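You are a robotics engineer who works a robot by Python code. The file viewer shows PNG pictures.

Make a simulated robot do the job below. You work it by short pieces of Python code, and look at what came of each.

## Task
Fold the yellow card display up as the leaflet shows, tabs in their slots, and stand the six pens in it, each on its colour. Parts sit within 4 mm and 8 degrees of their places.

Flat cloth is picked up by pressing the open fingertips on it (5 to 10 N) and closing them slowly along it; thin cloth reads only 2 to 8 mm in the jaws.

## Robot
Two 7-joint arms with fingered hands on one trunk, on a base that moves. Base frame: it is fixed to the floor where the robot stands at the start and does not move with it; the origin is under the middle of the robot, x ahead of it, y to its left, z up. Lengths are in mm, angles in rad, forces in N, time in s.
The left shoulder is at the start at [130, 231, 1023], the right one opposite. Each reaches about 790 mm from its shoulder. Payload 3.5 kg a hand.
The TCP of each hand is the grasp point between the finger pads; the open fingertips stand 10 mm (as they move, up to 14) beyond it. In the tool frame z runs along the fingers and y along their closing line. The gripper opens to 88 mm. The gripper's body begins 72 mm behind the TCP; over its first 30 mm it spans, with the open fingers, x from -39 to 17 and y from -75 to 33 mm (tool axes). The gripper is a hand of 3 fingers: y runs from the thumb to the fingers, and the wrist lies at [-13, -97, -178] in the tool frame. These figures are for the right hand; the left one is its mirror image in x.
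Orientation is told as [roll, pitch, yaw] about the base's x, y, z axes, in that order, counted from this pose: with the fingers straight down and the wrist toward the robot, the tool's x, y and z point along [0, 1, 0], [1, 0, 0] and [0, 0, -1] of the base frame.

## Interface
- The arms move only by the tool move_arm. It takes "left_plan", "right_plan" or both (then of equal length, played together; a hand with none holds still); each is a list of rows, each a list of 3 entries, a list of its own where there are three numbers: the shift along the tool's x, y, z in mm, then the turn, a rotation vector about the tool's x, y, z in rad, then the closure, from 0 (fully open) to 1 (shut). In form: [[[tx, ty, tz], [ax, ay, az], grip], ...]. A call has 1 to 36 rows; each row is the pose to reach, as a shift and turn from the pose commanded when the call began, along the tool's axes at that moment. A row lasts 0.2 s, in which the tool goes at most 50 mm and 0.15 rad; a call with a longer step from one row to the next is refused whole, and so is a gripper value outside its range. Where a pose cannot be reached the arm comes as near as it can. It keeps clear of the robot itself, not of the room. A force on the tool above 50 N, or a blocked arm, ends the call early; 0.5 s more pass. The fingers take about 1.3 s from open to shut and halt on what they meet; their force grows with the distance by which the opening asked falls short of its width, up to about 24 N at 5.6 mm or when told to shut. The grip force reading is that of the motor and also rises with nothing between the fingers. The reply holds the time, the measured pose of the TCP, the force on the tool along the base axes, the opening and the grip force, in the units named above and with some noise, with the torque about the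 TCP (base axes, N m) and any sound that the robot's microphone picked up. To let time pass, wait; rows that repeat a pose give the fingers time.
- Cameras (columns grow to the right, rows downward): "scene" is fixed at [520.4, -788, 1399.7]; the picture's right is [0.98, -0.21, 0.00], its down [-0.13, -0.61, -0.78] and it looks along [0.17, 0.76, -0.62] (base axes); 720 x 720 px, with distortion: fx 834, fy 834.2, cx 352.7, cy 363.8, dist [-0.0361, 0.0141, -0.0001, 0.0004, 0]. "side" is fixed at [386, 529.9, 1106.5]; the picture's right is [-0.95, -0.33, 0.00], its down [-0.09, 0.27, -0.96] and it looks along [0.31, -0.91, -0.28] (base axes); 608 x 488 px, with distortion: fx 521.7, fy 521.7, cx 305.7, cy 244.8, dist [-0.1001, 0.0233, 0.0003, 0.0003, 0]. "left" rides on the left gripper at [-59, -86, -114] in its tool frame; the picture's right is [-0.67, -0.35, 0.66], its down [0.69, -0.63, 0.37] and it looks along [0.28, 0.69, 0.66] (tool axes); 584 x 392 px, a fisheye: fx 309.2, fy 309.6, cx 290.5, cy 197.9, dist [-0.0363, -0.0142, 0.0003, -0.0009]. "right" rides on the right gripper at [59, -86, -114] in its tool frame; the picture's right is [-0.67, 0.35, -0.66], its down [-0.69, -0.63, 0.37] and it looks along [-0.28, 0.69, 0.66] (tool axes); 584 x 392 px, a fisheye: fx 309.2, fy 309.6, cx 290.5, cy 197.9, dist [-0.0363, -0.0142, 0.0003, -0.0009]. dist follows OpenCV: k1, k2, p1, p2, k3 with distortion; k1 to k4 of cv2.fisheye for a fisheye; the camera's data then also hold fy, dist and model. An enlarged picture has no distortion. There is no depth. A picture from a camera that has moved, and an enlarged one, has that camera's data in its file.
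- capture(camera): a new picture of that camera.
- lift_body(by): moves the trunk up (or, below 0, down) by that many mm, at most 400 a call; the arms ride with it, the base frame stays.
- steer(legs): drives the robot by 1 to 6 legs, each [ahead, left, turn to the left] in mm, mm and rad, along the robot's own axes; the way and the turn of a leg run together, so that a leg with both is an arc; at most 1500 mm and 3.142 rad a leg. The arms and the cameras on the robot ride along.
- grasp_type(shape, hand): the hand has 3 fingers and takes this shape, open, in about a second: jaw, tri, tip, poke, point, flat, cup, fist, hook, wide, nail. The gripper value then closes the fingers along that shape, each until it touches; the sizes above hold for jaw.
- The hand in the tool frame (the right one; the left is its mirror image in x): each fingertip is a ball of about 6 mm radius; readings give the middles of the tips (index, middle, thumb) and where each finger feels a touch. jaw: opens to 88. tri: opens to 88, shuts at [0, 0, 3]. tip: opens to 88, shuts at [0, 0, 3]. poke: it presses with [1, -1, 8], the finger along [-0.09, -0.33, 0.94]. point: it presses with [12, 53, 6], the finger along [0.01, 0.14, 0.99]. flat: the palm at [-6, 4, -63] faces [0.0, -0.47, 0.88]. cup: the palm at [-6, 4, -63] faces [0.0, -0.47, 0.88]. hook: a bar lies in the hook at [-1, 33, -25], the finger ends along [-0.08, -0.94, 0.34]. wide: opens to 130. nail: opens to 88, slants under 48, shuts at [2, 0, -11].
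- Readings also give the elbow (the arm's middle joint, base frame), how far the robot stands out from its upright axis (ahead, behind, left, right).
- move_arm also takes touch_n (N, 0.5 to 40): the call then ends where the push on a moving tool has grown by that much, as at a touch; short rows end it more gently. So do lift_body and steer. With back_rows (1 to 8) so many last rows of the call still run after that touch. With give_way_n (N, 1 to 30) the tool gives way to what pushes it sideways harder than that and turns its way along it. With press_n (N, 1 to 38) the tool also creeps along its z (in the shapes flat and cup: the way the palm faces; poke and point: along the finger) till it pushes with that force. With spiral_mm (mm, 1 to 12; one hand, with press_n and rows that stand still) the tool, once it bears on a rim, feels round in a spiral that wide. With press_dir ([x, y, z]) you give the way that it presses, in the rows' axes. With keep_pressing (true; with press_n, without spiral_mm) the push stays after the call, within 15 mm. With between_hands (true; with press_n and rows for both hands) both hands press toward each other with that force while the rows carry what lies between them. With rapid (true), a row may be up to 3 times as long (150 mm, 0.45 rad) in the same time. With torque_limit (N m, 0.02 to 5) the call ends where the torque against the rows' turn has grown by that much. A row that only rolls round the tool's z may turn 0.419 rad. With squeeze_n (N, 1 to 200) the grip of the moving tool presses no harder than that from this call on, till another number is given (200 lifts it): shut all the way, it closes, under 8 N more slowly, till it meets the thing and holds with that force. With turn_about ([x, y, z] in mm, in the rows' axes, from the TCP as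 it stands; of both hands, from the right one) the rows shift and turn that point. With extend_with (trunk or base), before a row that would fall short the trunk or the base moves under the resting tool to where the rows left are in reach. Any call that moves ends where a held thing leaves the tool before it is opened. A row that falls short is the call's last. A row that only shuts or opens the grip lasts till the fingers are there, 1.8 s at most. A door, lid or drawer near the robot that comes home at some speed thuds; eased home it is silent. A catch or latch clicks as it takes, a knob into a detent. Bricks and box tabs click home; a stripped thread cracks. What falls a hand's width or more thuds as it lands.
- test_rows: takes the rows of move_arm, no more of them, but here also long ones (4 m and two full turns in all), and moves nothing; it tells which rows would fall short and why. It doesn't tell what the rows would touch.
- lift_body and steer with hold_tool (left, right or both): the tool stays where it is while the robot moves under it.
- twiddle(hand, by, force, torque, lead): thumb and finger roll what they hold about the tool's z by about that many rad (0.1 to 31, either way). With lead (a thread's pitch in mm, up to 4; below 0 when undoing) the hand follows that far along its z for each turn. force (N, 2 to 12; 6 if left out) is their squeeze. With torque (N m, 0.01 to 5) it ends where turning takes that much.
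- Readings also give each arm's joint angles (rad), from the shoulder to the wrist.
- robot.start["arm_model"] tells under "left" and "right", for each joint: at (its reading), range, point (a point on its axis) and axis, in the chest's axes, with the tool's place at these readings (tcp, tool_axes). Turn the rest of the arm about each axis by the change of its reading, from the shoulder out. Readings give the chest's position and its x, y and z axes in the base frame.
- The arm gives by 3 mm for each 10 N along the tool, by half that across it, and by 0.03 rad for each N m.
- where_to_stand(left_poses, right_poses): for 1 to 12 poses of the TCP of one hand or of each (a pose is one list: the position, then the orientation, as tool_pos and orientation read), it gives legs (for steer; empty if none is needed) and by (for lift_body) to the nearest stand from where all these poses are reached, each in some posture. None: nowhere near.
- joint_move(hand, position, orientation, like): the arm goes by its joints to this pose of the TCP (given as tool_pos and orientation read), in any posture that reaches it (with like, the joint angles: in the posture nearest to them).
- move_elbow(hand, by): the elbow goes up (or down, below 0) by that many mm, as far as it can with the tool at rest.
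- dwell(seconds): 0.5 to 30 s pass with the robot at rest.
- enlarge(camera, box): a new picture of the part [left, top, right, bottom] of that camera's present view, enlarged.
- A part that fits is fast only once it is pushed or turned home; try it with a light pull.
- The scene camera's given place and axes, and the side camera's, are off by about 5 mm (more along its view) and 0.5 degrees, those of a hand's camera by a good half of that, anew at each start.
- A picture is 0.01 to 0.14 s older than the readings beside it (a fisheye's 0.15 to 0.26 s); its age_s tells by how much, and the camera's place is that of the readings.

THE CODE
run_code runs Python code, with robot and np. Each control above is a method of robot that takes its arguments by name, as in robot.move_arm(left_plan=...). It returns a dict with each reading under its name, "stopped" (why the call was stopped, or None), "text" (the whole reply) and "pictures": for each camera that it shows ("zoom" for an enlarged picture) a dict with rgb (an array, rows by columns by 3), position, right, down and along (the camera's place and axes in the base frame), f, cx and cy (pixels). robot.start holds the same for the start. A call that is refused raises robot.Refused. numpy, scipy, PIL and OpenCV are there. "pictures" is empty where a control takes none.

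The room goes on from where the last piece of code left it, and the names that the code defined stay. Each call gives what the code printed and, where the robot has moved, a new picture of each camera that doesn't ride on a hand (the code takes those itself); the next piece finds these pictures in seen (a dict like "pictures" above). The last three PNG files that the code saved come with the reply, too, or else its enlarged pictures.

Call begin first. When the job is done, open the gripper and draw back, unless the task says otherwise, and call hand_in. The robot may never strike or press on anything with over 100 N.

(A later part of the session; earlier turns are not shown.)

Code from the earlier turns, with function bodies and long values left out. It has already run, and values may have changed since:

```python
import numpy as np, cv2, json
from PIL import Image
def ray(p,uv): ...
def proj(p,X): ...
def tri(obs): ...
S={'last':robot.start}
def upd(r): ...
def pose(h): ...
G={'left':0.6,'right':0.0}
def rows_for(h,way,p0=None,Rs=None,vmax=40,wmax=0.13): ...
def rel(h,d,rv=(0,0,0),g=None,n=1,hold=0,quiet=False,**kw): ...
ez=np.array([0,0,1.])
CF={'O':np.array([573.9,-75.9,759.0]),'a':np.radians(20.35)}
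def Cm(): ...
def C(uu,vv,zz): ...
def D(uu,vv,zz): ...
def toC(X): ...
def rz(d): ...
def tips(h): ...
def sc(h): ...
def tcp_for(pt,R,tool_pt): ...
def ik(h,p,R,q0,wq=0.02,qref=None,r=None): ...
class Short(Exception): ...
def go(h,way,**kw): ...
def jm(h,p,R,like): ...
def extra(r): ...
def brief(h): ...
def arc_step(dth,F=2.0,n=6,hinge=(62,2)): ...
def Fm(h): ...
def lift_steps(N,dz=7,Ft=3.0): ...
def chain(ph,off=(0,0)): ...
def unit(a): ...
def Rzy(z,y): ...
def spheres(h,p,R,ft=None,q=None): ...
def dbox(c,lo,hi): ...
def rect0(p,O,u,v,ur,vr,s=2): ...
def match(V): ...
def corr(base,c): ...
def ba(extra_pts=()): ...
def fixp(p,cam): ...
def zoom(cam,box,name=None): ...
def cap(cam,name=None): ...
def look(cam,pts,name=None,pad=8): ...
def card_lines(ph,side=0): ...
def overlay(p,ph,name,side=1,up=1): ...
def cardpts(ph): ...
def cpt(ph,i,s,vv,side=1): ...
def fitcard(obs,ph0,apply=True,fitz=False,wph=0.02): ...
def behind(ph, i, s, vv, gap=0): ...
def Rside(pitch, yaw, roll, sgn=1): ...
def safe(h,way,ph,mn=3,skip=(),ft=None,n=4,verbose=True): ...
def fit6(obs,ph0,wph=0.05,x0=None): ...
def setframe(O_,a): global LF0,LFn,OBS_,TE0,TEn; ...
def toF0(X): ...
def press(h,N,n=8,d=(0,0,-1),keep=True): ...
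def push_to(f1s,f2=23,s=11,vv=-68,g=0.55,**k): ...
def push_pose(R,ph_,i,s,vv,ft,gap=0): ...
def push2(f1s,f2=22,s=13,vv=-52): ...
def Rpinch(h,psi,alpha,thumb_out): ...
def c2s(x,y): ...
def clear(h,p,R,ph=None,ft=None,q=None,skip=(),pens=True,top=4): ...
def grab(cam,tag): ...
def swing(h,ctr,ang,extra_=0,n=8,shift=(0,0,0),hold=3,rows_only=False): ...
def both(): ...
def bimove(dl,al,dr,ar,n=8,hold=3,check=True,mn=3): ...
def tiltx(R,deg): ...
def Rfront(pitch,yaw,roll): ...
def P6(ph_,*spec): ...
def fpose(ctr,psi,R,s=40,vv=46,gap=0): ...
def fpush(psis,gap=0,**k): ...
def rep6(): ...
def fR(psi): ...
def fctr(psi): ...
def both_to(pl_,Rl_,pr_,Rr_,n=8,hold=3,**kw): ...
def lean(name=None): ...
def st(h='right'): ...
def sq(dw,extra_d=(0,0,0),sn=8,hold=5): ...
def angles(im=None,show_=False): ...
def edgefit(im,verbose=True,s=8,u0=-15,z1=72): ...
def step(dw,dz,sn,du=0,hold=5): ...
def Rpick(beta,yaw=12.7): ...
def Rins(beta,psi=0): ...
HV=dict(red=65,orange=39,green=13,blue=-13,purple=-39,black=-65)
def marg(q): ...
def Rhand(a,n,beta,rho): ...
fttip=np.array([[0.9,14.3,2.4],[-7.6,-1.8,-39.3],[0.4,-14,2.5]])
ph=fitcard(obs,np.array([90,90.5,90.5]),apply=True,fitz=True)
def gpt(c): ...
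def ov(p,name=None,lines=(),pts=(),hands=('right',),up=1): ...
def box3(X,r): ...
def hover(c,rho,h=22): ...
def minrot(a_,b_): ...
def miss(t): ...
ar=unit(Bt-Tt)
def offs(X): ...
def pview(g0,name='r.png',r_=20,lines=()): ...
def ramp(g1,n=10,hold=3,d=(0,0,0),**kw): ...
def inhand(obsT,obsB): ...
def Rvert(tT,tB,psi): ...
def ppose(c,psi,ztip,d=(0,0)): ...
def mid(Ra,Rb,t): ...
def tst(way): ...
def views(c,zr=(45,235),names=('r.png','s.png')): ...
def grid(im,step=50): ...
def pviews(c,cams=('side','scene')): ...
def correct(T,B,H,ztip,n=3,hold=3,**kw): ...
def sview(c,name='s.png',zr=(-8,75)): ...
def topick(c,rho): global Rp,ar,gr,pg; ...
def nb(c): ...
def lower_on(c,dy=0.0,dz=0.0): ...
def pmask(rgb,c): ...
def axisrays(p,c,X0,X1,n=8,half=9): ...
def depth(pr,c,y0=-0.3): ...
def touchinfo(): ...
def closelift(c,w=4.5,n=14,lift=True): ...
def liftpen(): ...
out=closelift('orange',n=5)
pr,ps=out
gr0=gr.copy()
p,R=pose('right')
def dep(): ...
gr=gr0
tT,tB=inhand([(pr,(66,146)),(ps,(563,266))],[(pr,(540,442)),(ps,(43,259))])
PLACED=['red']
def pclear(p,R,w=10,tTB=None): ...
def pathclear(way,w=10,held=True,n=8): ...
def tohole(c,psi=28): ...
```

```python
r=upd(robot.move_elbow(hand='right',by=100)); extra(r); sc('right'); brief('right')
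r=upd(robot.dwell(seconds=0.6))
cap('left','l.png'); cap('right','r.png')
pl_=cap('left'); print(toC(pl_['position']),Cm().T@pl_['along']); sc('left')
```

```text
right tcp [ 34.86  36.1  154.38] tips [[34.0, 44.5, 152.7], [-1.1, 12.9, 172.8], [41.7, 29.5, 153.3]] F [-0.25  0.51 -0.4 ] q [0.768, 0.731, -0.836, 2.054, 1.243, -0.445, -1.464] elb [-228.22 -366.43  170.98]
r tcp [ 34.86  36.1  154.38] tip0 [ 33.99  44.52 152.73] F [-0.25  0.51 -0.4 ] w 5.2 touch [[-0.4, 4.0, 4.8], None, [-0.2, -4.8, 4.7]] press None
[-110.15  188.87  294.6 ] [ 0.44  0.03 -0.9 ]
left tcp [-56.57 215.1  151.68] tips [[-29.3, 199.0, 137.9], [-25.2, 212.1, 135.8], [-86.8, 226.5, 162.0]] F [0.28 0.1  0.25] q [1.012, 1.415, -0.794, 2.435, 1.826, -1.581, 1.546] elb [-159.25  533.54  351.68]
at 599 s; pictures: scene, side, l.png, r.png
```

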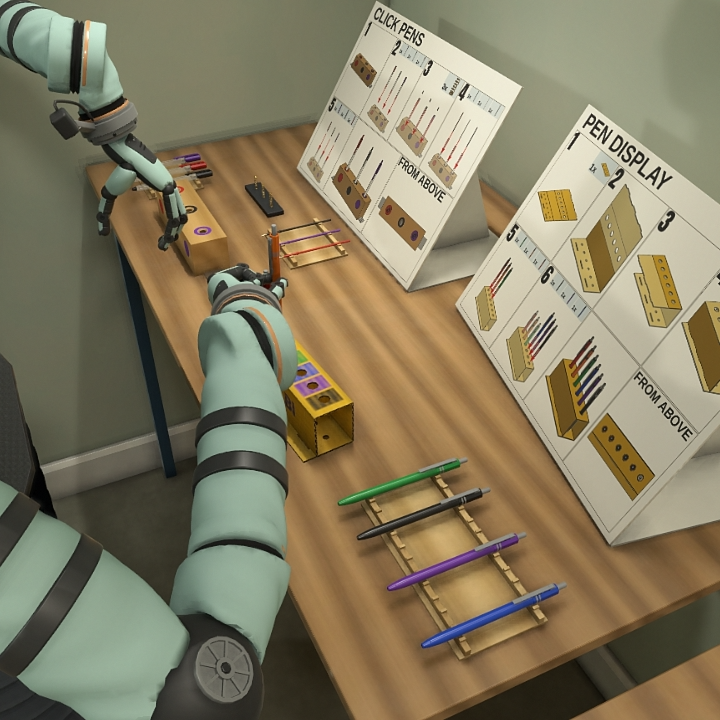

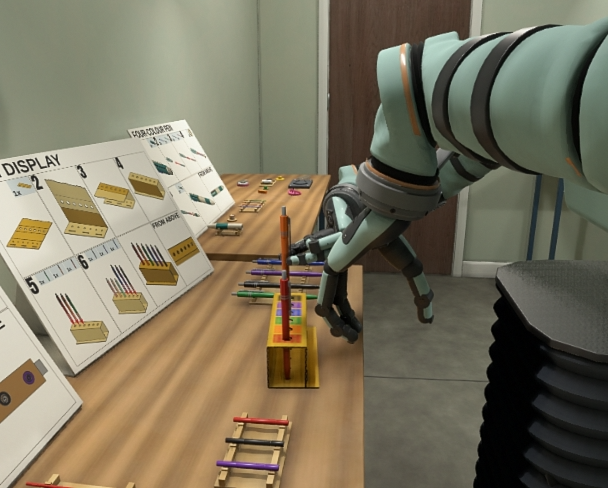

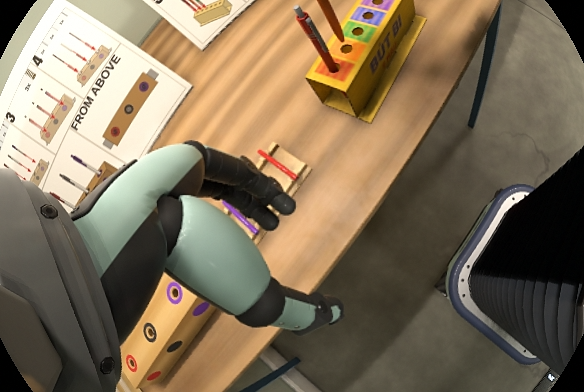

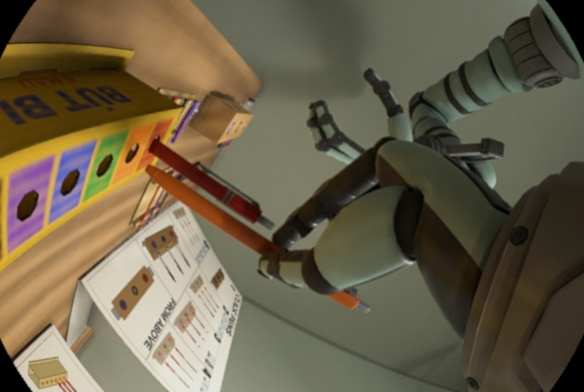

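```python
def pviews2(c):
    p,R=pose('right'); T,B=p+R@tT,p+R@tB; H=C(39,HV[c],58); out={}
    for cam in ('left','right'):
        out[cam]=look(cam,np.r_[box3(T,12),box3(H,12)],pad=2)
    a_=ov(out['left'],pts=[H],hands=()); b_=ov(out['right'],pts=[H],hands=())
    Image.fromarray(np.hstack([a_,b_])).save('h_v.png'); print('hand pics',a_.shape,'pred tip',proj(out['left'],T[None])[0].round(),proj(out['right'],T[None])[0].round())
    for cam in ('side','scene'): out[cam]=look(cam,box3(B-[0,0,10],22),pad=2)
    a_=ov(out['side'],hands=()); b_=ov(out['scene'],hands=()); a_=np.vstack([a_,np.zeros((b_.shape[0]-a_.shape[0],a_.shape[1],3),np.uint8)])
    Image.fromarray(np.hstack([a_,b_])).save('f_v.png'); print('fixed pics',a_.shape,'pred btn',proj(out['side'],B[None])[0].round(),proj(out['scene'],B[None])[0].round())
    return out
V=pviews2('orange')
```

```text
hand pics (584, 584, 3) pred tip [267. 269.] [397. 362.]
fixed pics (720, 608, 3) pred btn [313. 161.] [361. 269.]
at 599 s; pictures: h_v.png, f_v.png
```

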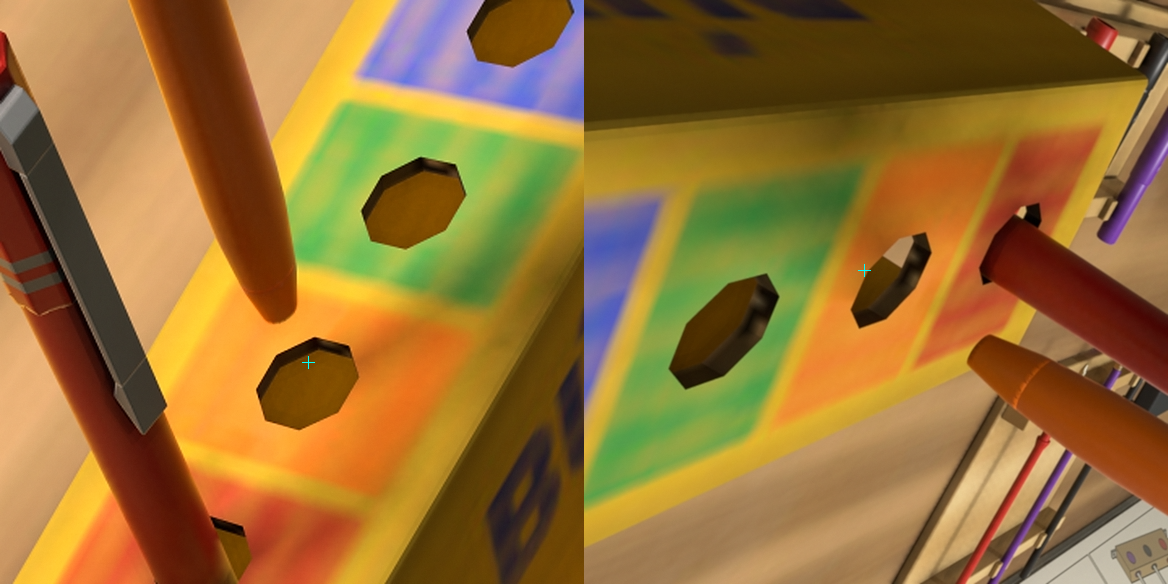

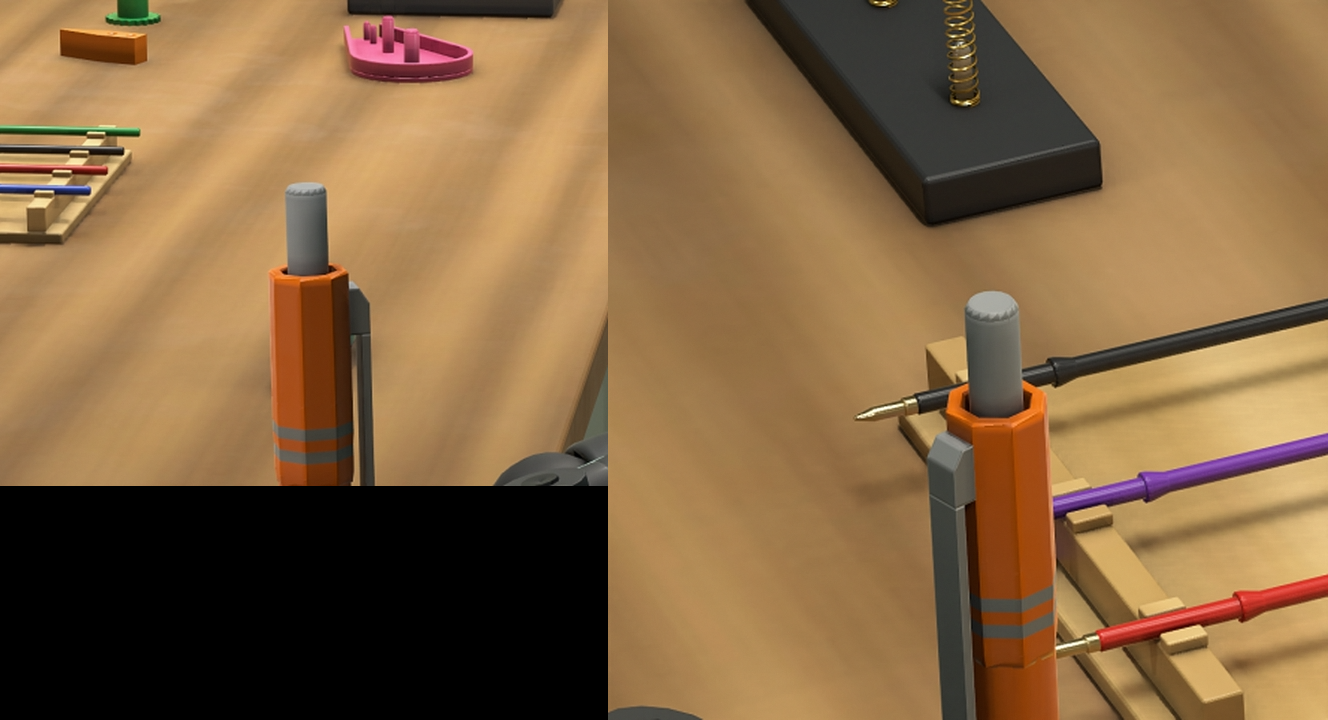

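```python
def solve(c,V,tipL,tipR,holeL,holeR,bSide,bScene):
    T,rT=tri([(V['left'],tipL),(V['right'],tipR)]); H,rH=tri([(V['left'],holeL),(V['right'],holeR)])
    H0=C(39+HOFF[0],HV[c]+HOFF[1],58.3)
    # shift each hand camera so that it sees the hole in its known place
    A=np.zeros((3,3)); b=np.zeros(3)
    for cam,ut,uh in (('left',tipL,holeL),('right',tipR,holeR)):
        o,d=ray(V[cam],uh); e=(H0-o)-d*((H0-o)@d); o2,d2=ray(V[cam],ut); M=np.eye(3)-np.outer(d2,d2); A+=M; b+=M@(o2+e)
    T2=np.linalg.solve(A,b)
    B,rB=tri([(V['side'],bSide),(V['scene'],bScene)])
    print('T',toC(T),rT,'H',toC(H),rH,'\nT rel',toC(T2),'B',toC(B),rB,'len %.1f'%np.linalg.norm(B-T2))
    return T2,B,H0
HOFF=[0,0]
T,B,H=solve('orange',V,(279,307),(397,352),(307,383),(307,280),(306,188),(384,304))
r=correct(T,B,H,64); brief('right')
r=rel('right',(0,0,-26),n=7,hold=3,touch_n=1.0); brief('right')
def pviews3(c,name='h_v.png'):
    H=C(39,HV[c],58); ims=[]; out={}
    for cam in ('left','right'):
        out[cam]=look(cam,box3(H+[0,0,8],17),pad=2); ims.append(ov(out[cam],hands=()))
    Image.fromarray(np.hstack(ims)).save(name); return out
V3=pviews3('orange'); sview('orange');
```

```text
T [39.69 40.98 71.48] [1.4, 1.4] H [38.41 41.62 59.2 ] [1.4, 1.4] 
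T rel [40.31 38.38 70.53] B [ 42.28  37.88 216.57] [0.3, 0.3] len 146.1
shift [-2.4  0.9 -6.6] turn [-0.2 -0.8  0. ]
  > heard: thud
  > stopped in row 4 (right hand): the held thing left the tool; the commanded pose is now the measured one
r tcp [ 32.84  36.69 149.28] tip0 [ 32.36  45.77 147.32] F [-0.54 -0.03  0.1 ] w 2.9 touch None press None
right t 603.1 pos [593.6, -35.2, 880.4] ori [-1.319, -0.031, 2.384] F [0.2, 1.1, 0.6] T [-0.02, -0.02, 0.02] w 3.0 gf 0.1 stop None
r tcp [ 33.5   36.15 122.18] tip0 [ 33.02  45.22 120.22] F [ 0.   -0.12 -0.28] w 3.0 touch None press None
at 603 s; pictures: scene, side, h_v.png, s.png
```

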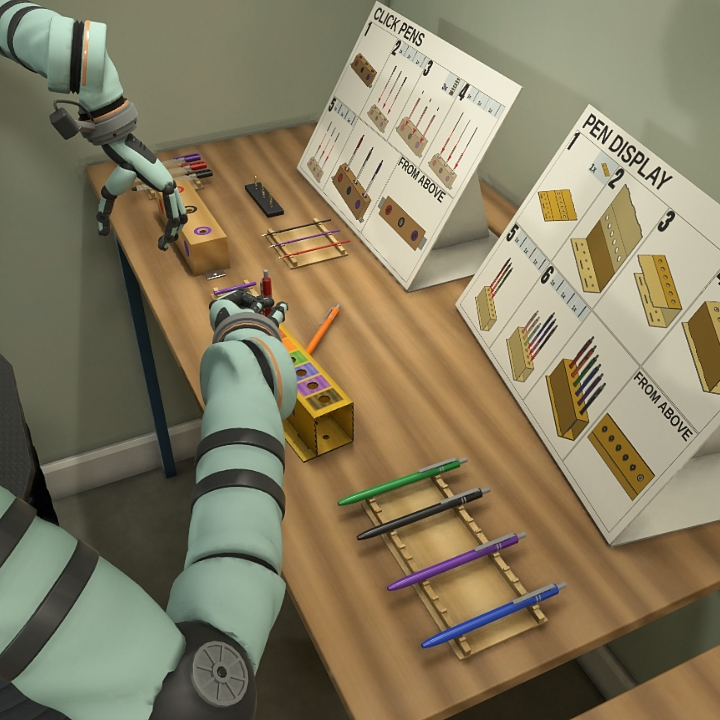

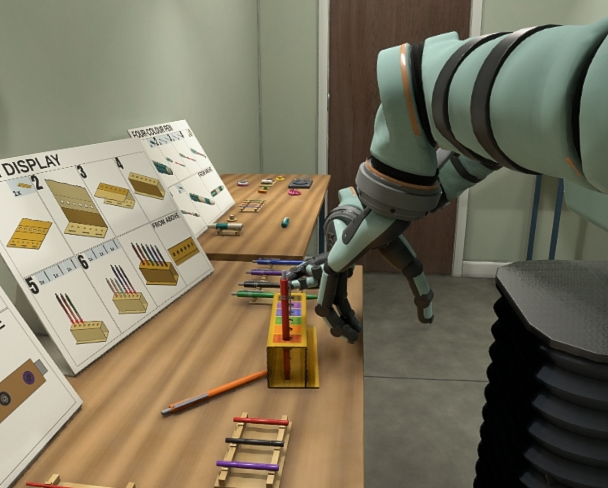

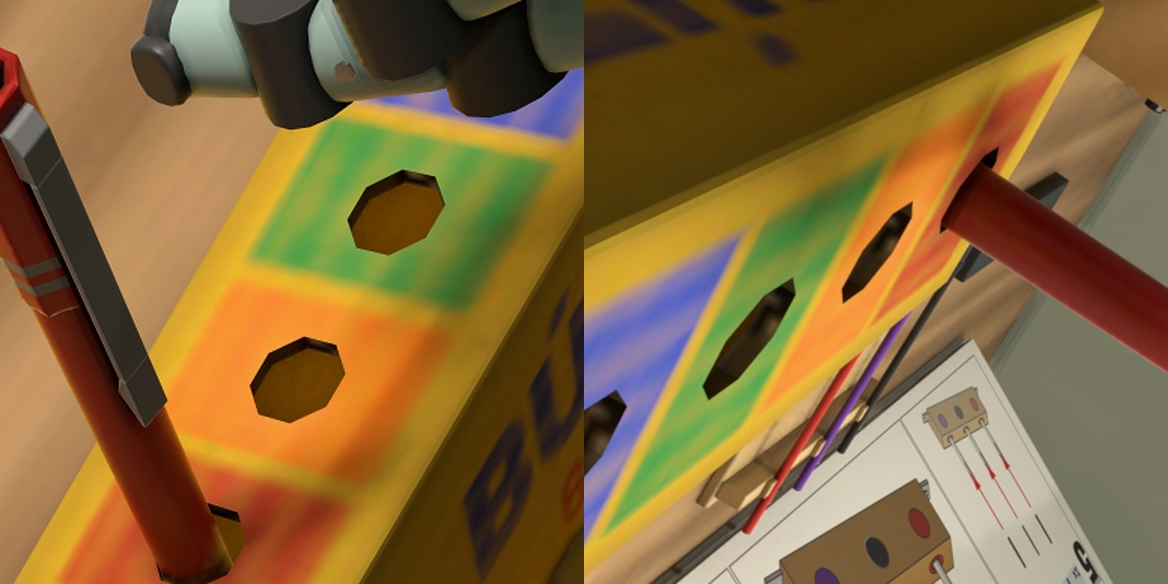

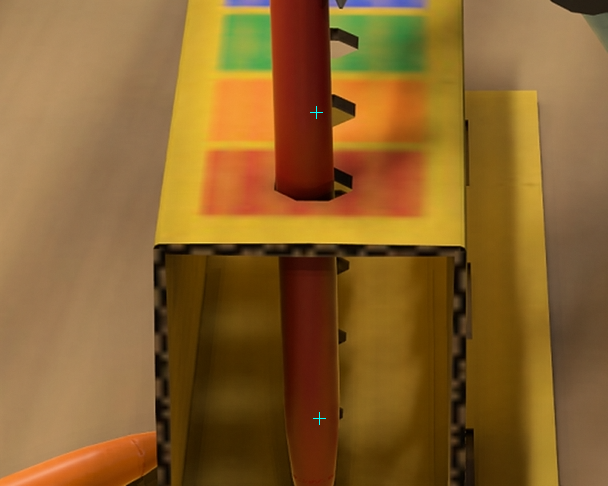

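```python
p,R=pose('right'); g=G['right']
r=rel('right',-R[:,2]*25+D(0,-15,20),n=3,quiet=True)
way=[(C(0,-120,190),Rvert(tT,tB,20),1-22/88)]
print(safe('right',way,ph,ft=fttip),tst(way)); go('right',way,hold=3,quiet=True); sc('right')
pts=np.array([C(u,v,z) for u in (40,200) for v in (30,190) for z in (0,30)])
pc=look('scene',pts,'c.png',pad=2); ps=look('side',pts,'s.png',pad=2); pl_=look('left',pts,'l.png',pad=2)
```

```text
worst ('thumbtip/p2', 94.0) q [ 0.45  1.2  -0.52  2.26  1.88 -0.32 -1.97]
True every row is in reach
right tcp [   0.44 -118.22  190.58] tips [[-1.1, -101.0, 190.2], [-33.0, -133.5, 206.8], [8.6, -133.5, 189.4]] F [-0.13 -0.18  0.18] q [0.492, 1.25, -0.578, 2.286, 1.843, -0.241, -1.95] elb [-333.49 -468.01  256.38]
at 606 s; pictures: scene, side, c.png, s.png, l.png
```

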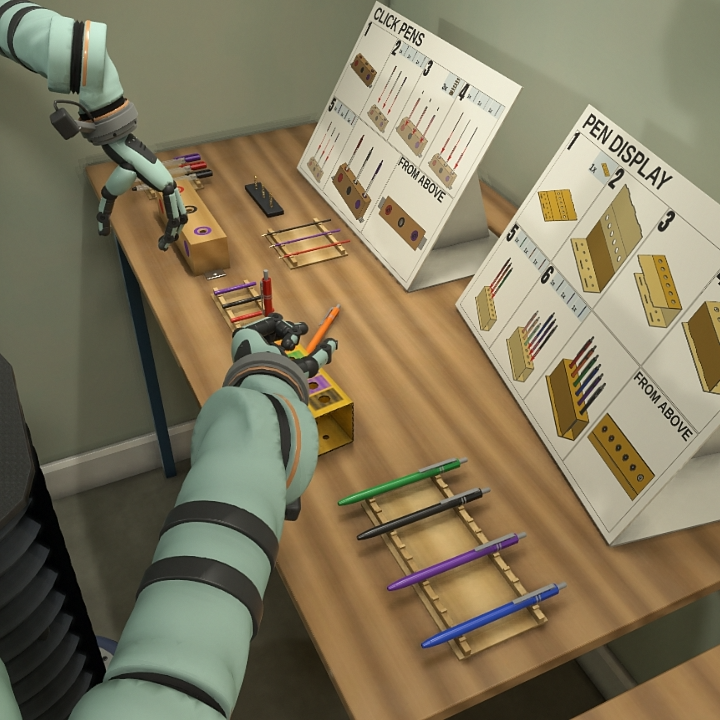

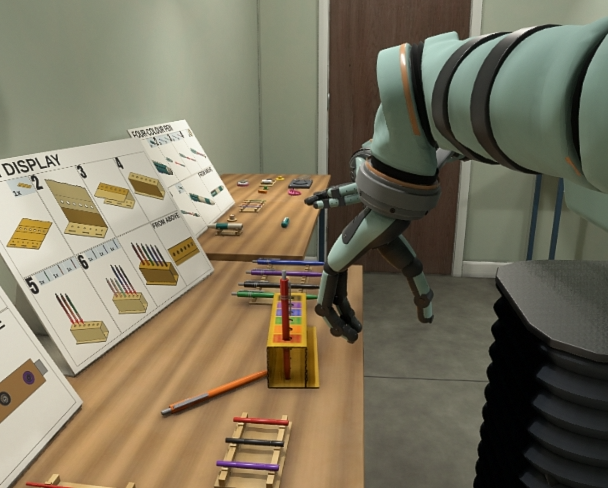

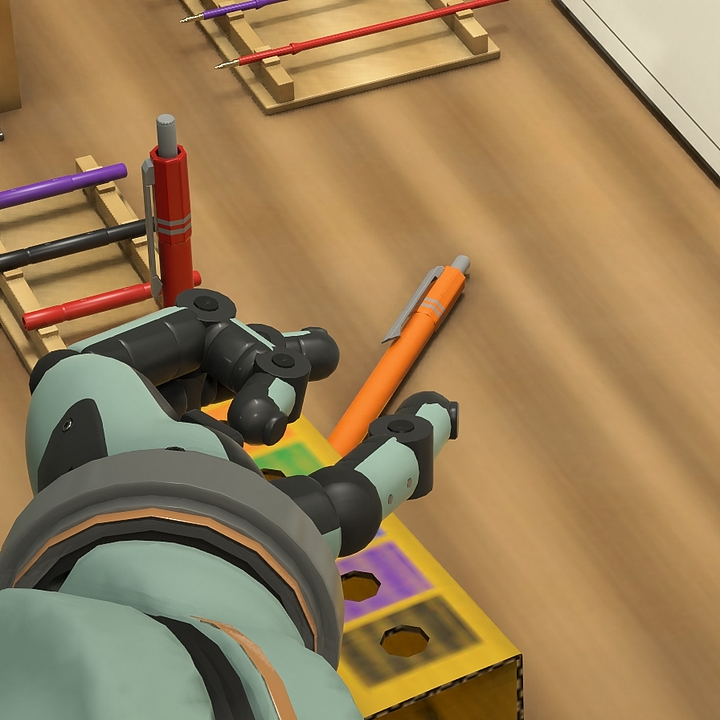

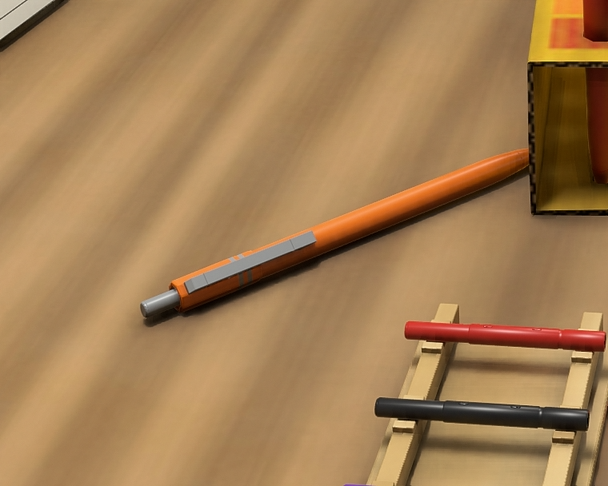

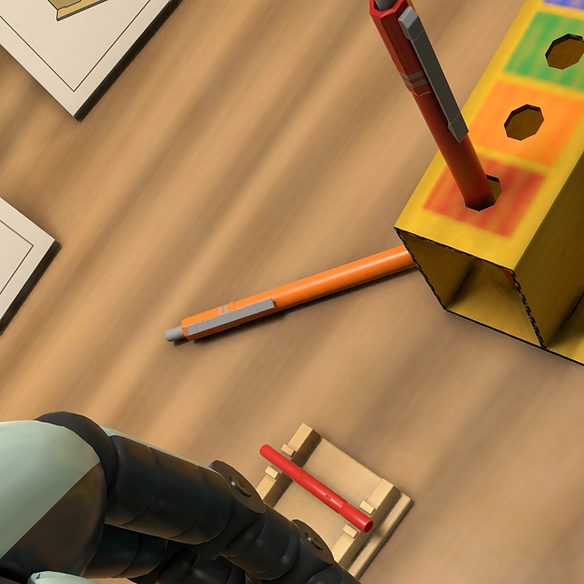

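```python
Bo,rr=tri([(pc,(463,261)),(ps,(145,309)),(pl_,(167,337))]); print(toC(Bo),rr)
Bo,rr=tri([(pc,(463,261)),(ps,(145,309))]); print(toC(Bo),rr)
zt=CF['O'][2]+5.2
def onplane(p,uv,z):
    o,d=ray(p,uv); return o+d*(z-o[2])/d[2]
X1=onplane(ps,(520,158),zt); X2=onplane(pc,(350,428),zt); X3=onplane(pl_,(405,257),zt); X4=onplane(ps,(400,208),zt)
for X in (X1,X2,X3,X4): print(toC(X),np.degrees(np.arctan2(*(toC(Bo)-toC(X))[[1,0]])).round(1))
ao=unit(np.r_[(Bo-X1)[:2],0]); To=Bo-ao*146; print('tip',toC(To))
go_=To+ao*83; go_[2]=zt; print('grip',toC(go_))
print('kit barrel end',toC(tri([(ps,(408,330)),(pl_,(264,449))])[0]),'post',toC(tri([(ps,(450,306)),(pl_,(305,425))])[0]))
bo=np.cross(ez,ao)
RL=Rzy(-ez,-bo)
ftn=np.array([[-3,16.4,-9.8],[7,-2.8,-40],[-2,-16.9,-11.6]])
pL0=tcp_for(go_,RL,[-2.5,0,-8.5])
q0l=np.array(S['last']['left_joint angles'])
q,e,ea,_=ik('left',pL0,RL,q0l); print(q.round(2),e,clear('left',pL0,RL,ph,ft=ftn,q=q,top=6))
M=Cm()@rz(45); RLi=Rzy(M[:,0],-M[:,1])
for z in (83,160):
    pLi=tcp_for(C(39,39,z),RLi,[-2.5,0,-8.5]); q,e,ea,pts_=ik('left',pLi,RLi,np.array([1.2,0.4,-1.0,1.6,0.5,-0.8,-0.5])); print(z,q.round(2),round(e,1),toC(pts_[3]).round(0),clear('left',pLi,RLi,ph,ft=ftn,q=q,top=6))
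print(RL.T@ao, RLi.T@ez)
```

```text
[177.34 145.37   4.58] [1.4, 1.4, 2.0]
[177.5  143.49   5.14] [0.3, 0.3]
[68.15 55.66  5.2 ] 38.8
[102.91  84.33   5.2 ] 38.4
[86.41 75.2   5.2 ] 36.9
[106.25  87.64   5.2 ] 38.1
tip [63.67 52.06  5.14]
grip [128.38 104.04   5.2 ]
kit barrel end [ 92.01 170.42  15.45] post [ 81.99 154.37  12.9 ]
[ 1.01  0.79 -1.06  1.65  0.99 -1.09  1.  ] 0.034096916445891044 [('indextip/table', 0.0), ('thumbtip/table', 2.0), ('index/table', 11.0), ('thumb/table', 15.0), ('middle/table', 17.0), ('thumb/kit', 18.0)]
83 [ 0.61 -0.12 -0.91  1.39 -0.62 -2.09  0.57] 0.0 [-227.  197.   84.] [('index/p2', 10.0), ('camera/table', 11.0), ('palm/p2', 11.0), ('palm/p3', 12.0), ('thumb/p2', 18.0), ('thumb/p3', 18.0)]
160 [ 0.65 -0.14 -0.85  1.59 -0.63 -2.11  0.33] 0.0 [-217.  187.   92.] [('camera/table', 79.0), ('index/p2', 87.0), ('palm/p2', 88.0), ('palm/p3', 88.0), ('index/p3', 89.0), ('index/p1', 90.0)]
[0.95 0.33 0.  ] [1. 0. 0.]
at 606 s; pictures: none, as the robot has not moved
```

```python
def RB(z,y):
    z=unit(np.array(z,float)); y=unit(y-z*(y@z)); return np.column_stack([np.cross(y,z),y,z])
RL=RB(-ez,-bo); pL0=tcp_for(go_,RL,[-2.5,0,-8.5])
q,e,ea,_=ik('left',pL0,RL,q0l); print(q.round(2),e,clear('left',pL0,RL,ph,ft=ftn,q=q,top=6))
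for psi in (35,45):
    M=Cm()@rz(psi); RLi=RB(M[:,0],-M[:,1])
    for z in (83,160):
        pLi=tcp_for(C(39,39,z),RLi,[-2.5,0,-8.5]); q,e,ea,pts_=ik('left',pLi,RLi,np.array([1.0,0.5,-1.2,1.6,-0.3,-1.5,0.5])); print(psi,z,q.round(2),round(e,1),toC(pts_[3]).round(0),clear('left',pLi,RLi,ph,ft=ftn,q=q,top=4))
def tstL(way):
    r=robot.test_rows(left_plan=rows_for('left',way,vmax=60,wmax=0.25)); return r['text'].split('\n')[0][:260]
gN=1-20/88
wayL=[(pL0+D(-60,60,140),RL,gN),(pL0+[0,0,60],RL,gN),(pL0+[0,0,15],RL,gN)]
print(safe('left',wayL,ph,ft=ftn),tstL(wayL))
pLi=tcp_for(C(39,39,160),RLi,[-2.5,0,-8.5])
def hand_pens(h,way,n=10):
    p0,R0_=pose(h); best=(1e9,)
    for p1,R1,*_ in way:
        for t in np.linspace(0,1,n+1)[1:]:
            for nm,X,r_ in spheres(h,p0+(p1-p0)*t,mid(R0_,R1,t),ftn if h=='left' else fttip):
                for c in PLACED:
                    d=np.sqrt((X[0]-38)**2+(X[1]-HV[c])**2+(X[2]-np.clip(X[2],0,144))**2)-7-r_
                    if d<best[0]: best=(round(d,1),nm,c)
        p0,R0_=p1,R1
    return best
print(hand_pens('left',wayL+[(pL0,RL)]))
```

```text
[ 1.    0.79 -1.    1.56  1.27 -0.96  0.4 ] 0.044879462905740075 [('indextip/table', 0.0), ('thumbtip/table', 2.0), ('index/table', 11.0), ('thumb/kit', 15.0), ('thumb/table', 15.0), ('middle/table', 17.0)]
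35 83 [ 0.7   0.31 -1.22  1.81 -0.4  -1.86  0.5 ] 0.0 [-173.  308.   98.] [('index/p2', 12.0), ('index/p3', 12.0), ('thumb/p2', 18.0), ('thumb/p3', 18.0)]
35 160 [ 0.76  0.3  -1.12  2.   -0.27 -1.95  0.32] 0.0 [-156.  301.  109.] [('camera/table', 86.0), ('index/p3', 88.0), ('index/p2', 88.0), ('palm/p3', 92.0)]
45 83 [ 0.67  0.17 -1.14  1.69 -0.43 -1.98  0.52] 0.0 [-190.  272.   88.] [('index/p2', 10.0), ('index/p3', 10.0), ('palm/p2', 16.0), ('palm/p3', 16.0)]
45 160 [ 0.73  0.16 -1.06  1.88 -0.34 -2.06  0.33] 0.0 [-173.  263.   98.] [('camera/table', 85.0), ('index/p3', 87.0), ('index/p2', 87.0), ('palm/p3', 90.0)]
worst ('indextip/table', 15.0) q [ 0.92  0.74 -0.83  1.58  1.28 -1.11  0.38]
True every row is in reach
(np.float64(44.5), 'camera', 'red')
at 606 s; pictures: scene, side
```

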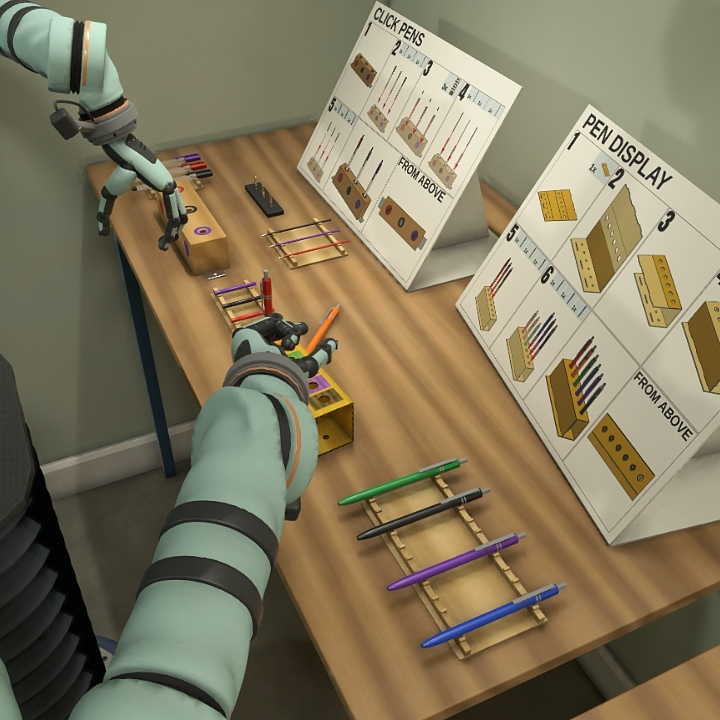

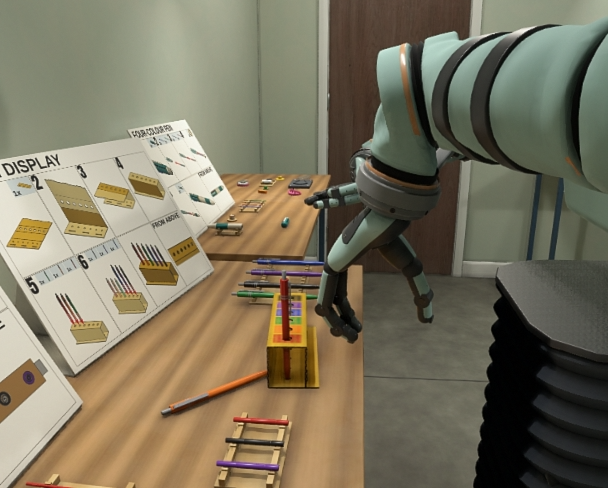

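```python
p,R=pose('right'); g=G['right']
gr_,ar_=gpt('purple'); Rpk=Rhand(ar_,ez,15,4)
way=[(C(40,-220,170),mid(R,Rpk,0.5),g),(gr_+[0,0,110],Rpk,g)]
ok=safe('right',way,ph,ft=fttip); t=tst(way); print(t,hand_pens('right',way))
if ok and 'short' not in t: go('right',way,quiet=True); sc('right')
r=upd(robot.grasp_type(shape='nail',hand='left')); G['left']=0
go('left',wayL,hold=5,quiet=True,squeeze_n=5); sc('left'); brief('left'); print(S['last']['left_fingertips'])
pl_=look('left',box3(go_+[0,0,8],30)); ov(pl_,'l.png',lines=[(To,Bo)],pts=[go_],hands=('left',))
pc=look('scene',box3(go_+[0,0,8],30)); ov(pc,'c.png',lines=[(To,Bo)],pts=[go_],hands=('left',))
ps=look('side',box3(go_+[0,0,8],30)); ov(ps,'s.png',lines=[(To,Bo)],pts=[go_],hands=('left',));
```

```text
worst ('thumbtip/pens', 93.0) q [ 1.26  1.03 -1.02  1.02  2.81 -1.9  -0.69]
every row is in reach (np.float64(174.7), 'indextip', 'red')
right tcp [  61.68 -286.89  125.08] tips [[62.4, -269.9, 122.1], [77.8, -293.9, 161.2], [59.5, -303.6, 121.3]] F [ 0.35 -0.23  1.2 ] q [1.271, 1.052, -1.068, 1.051, 2.824, -1.864, -0.712] elb [-179.91 -410.01  327.28]
left tcp [129.4  102.66  11.48] tips [[137.3, 89.3, 22.1], [133.8, 108.8, 50.7], [118.0, 115.5, 23.8]] F [0.22 0.22 0.16] q [0.911, 0.745, -0.824, 1.611, 1.264, -1.121, 0.405] elb [-104.64  410.86  199.18]
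l tcp [129.4  102.66  11.48] tip0 [137.26  89.33  22.14] F [0.22 0.22 0.16] w 20.4 touch None press None
[[-2.2, 15.3, -10.7], [7.4, -2.1, -39.2], [-0.8, -17.2, -12.3]]
at 614 s; pictures: scene, side, l.png, c.png, s.png
```

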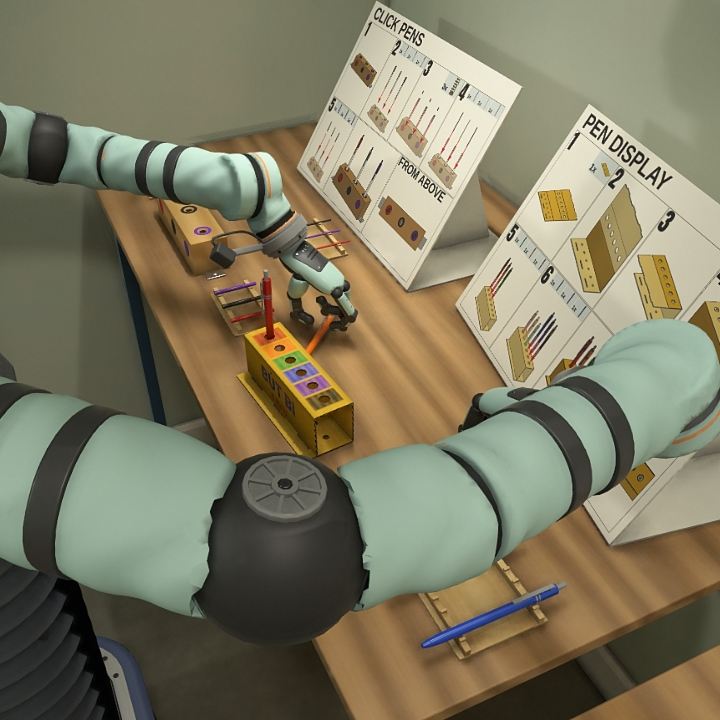

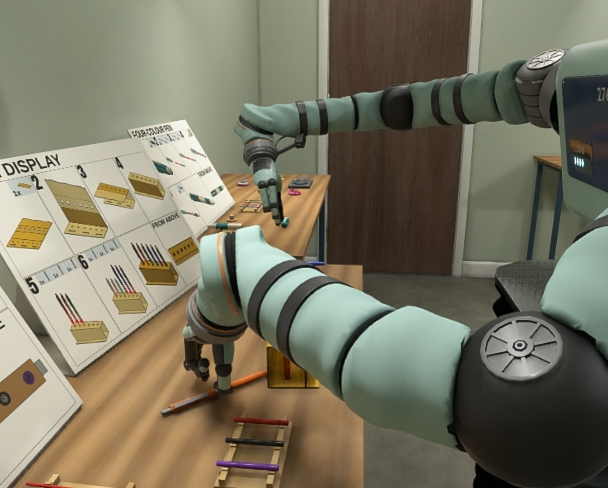

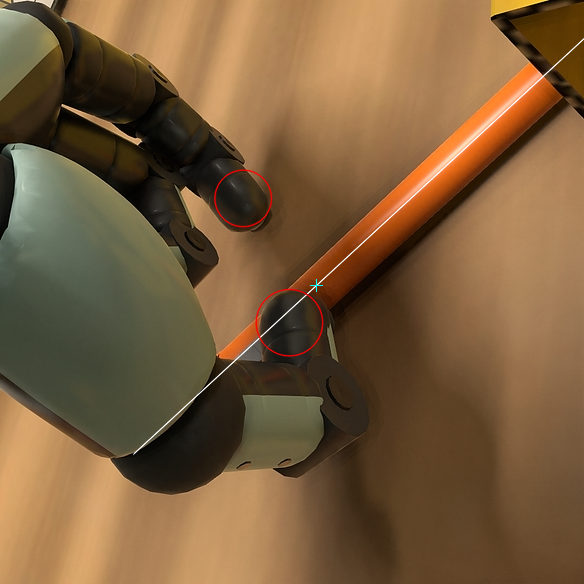

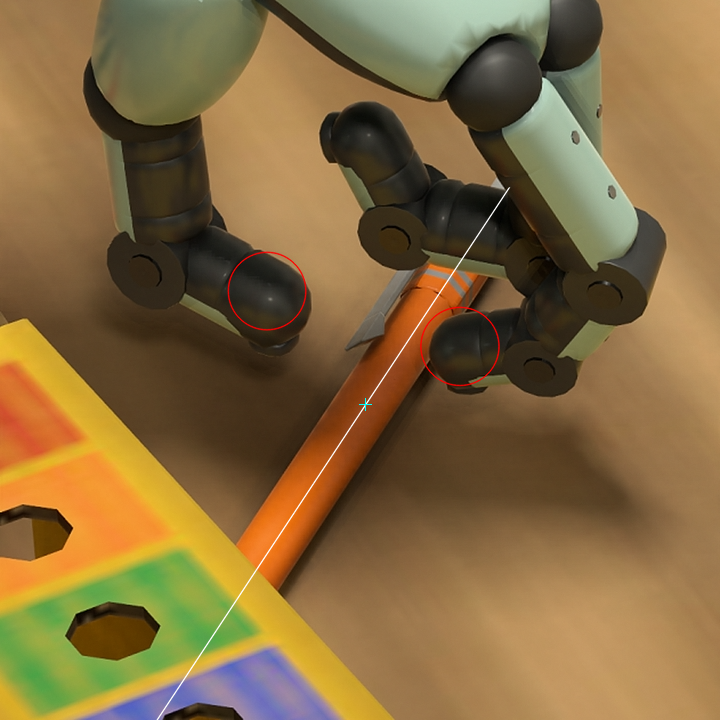

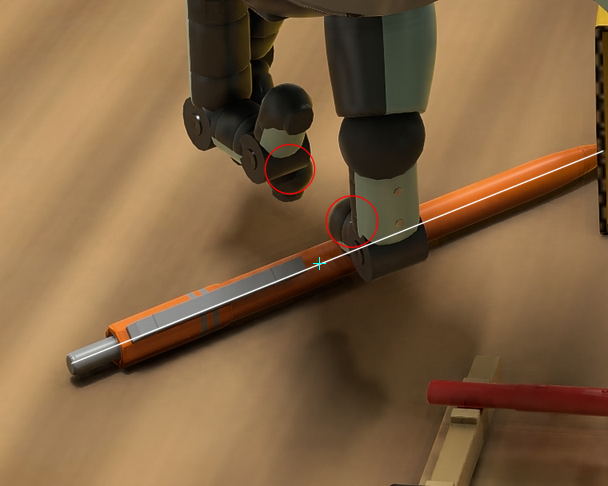

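```python
r=rel('left',-ao*4+bo*1.5+np.array([0,0,-10]),n=3,hold=2,touch_n=2,quiet=True); brief('left')
r=rel('left',(0,0,0),n=8,press_n=3,quiet=True); brief('left'); print(tips('left').round(1).tolist())
g1=To+ao*79; g1[2]=zt
pc=look('scene',box3(g1+[0,0,8],26)); ov(pc,'c0.png',lines=[(To,Bo)],pts=[g1],hands=('left',))
r=rel('left',(0,0,0),g=1,n=1,hold=9,press_n=3,squeeze_n=5,quiet=True); brief('left'); print(r['left_fingertips'],r['left_grasp_force'])
pl_=look('left',box3(g1+[0,0,8],26)); ov(pl_,'l.png',hands=())
pc=look('scene',box3(g1+[0,0,8],26)); ov(pc,'c.png',hands=());
```

```text
l tcp [125.98 102.58   0.58] tip0 [133.85  89.24  11.24] F [ 0.14  0.08 -0.03] w 20.4 touch None press None
l tcp [124.27 102.53  -4.42] tip0 [132.15  89.24   6.29] F [ 0.18 -0.1   1.42] w 20.9 touch [[-5.6, 12.8, -5.0], None, [-1.5, -15.0, -4.8]] press None
[[132.2, 89.2, 6.3], [128.7, 108.8, 34.8], [112.8, 115.4, 7.9]]
l tcp [124.17 102.25  -4.72] tip0 [126.82  93.84   6.16] F [ 0.14 -0.3   2.87] w 7.1 touch [[-2.9, 6.3, -9.1], None, [-2.8, -6.2, -10.6]] press None
[[-3.2, 8.2, -10.9], [6.6, -3.1, -46.7], [-1.7, -9.4, -11.8]] 5.5
at 619 s; pictures: scene, side, c0.png, l.png, c.png
```

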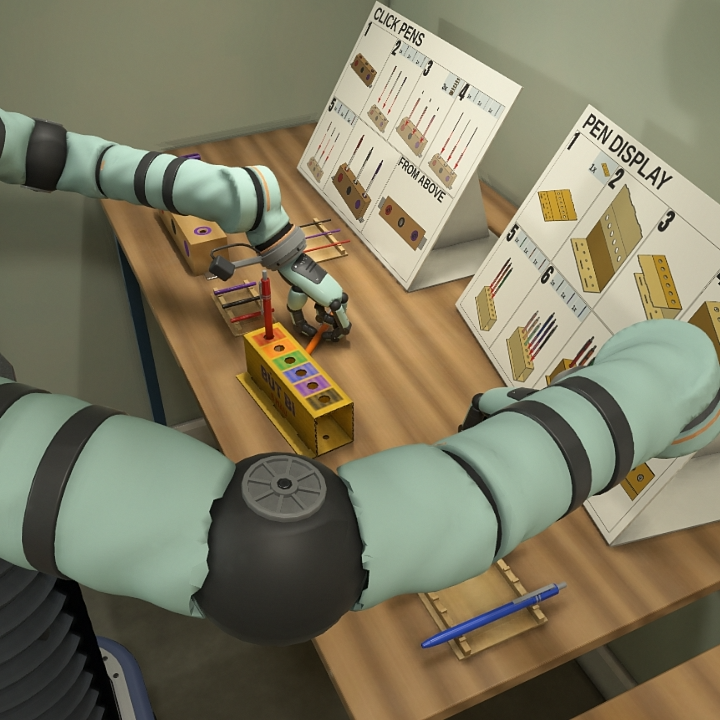

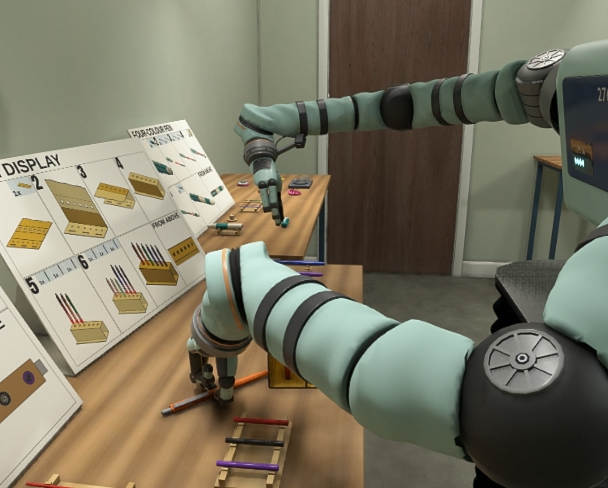

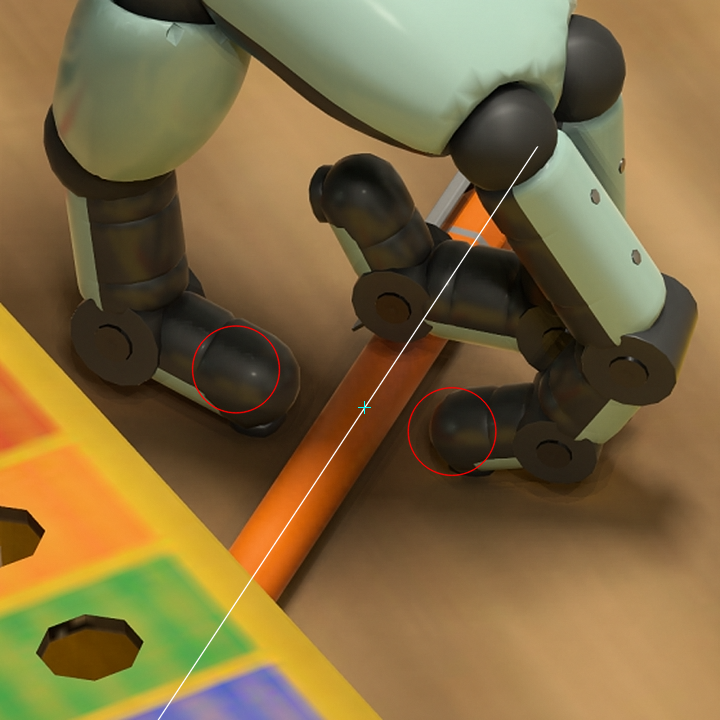

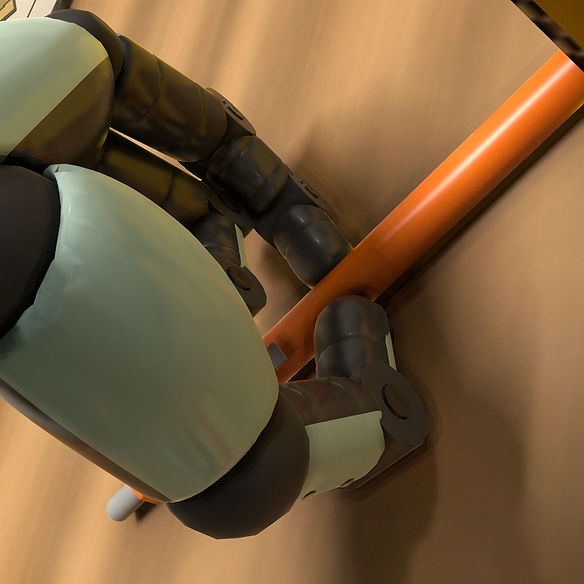

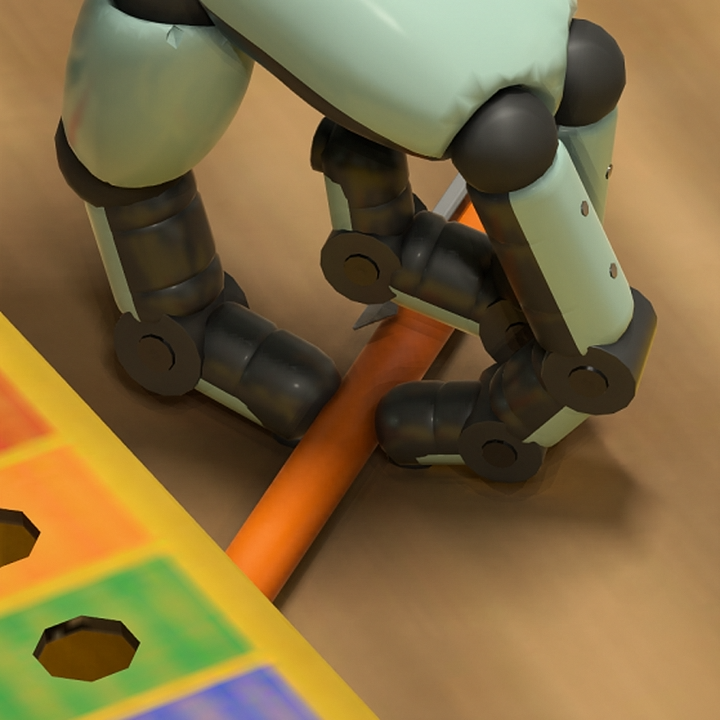

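```python
r=rel('left',ao*4+np.array([0,0,10]),n=2,hold=3,quiet=True); brief('left')
def lw(): 
    r=S['last']; print('   gf',r['left_grasp_force'],r['left_fingertips'][0],r['left_fingertips'][2])
lw()
p,R=pose('left'); gc=p+R@np.array([-2.5,0,-9])
pl0=look('left',box3(gc,20)); 
for k in range(3):
    rows=[]
    for d in ([8,0,2],[16,0,4],[16,8,2],[8,8,0],[0,0,0]): rows.append([(R.T@(ao*d[0]-bo*d[1]+ez*d[2])).tolist(),[0,0,0],1.0])
    r=upd(robot.move_arm(left_plan=rows*2+[rows[-1]]*2)); extra(r); brief('left'); lw()
pl1=look('left',box3(gc,20)); Image.fromarray(np.hstack([pl0['rgb'],pl1['rgb']])).save('l.png')
pc=look('scene',box3(gc,22),'c.png')
ps=look('side',box3(gc,22),'s.png')
```

```text
l tcp [128.14 106.69   3.98] tip0 [130.79  98.29  14.86] F [-0.3  -0.13  0.13] w 6.3 touch [[-3.5, 3.8, -9.7], None, [-2.4, -5.4, -10.3]] press None
   gf 5.2 [-3.2, 8.2, -10.9] [-1.7, -9.4, -11.8]
l tcp [128.81 103.71   5.18] tip0 [131.46  95.31  16.06] F [-0.68  0.18 -0.36] w 6.3 touch [[-2.5, 3.5, -9.8], None, [-2.0, -5.4, -10.5]] press None
   gf 4.5 [-3.2, 8.2, -10.9] [-1.7, -9.4, -11.8]
l tcp [128.01 106.     5.28] tip0 [129.95  98.95  15.87] F [-0.48  0.25  0.07] w 5.3 touch [[-2.9, 3.3, -10.1], None, [-2.5, -6.0, -10.0]] press None
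   gf 4.7 [-2.9, 6.7, -10.6] [-1.7, -11.2, -12.1]
l tcp [128.04 105.46   5.18] tip0 [129.98  98.41  15.77] F [-0.5  -0.06  0.12] w 5.3 touch [[-2.8, 2.9, -10.1], None, [-1.9, -6.2, -9.9]] press None
   gf 5.0 [-2.9, 6.7, -10.6] [-1.7, -11.2, -12.1]
at 628 s; pictures: scene, side, l.png, c.png, s.png
```

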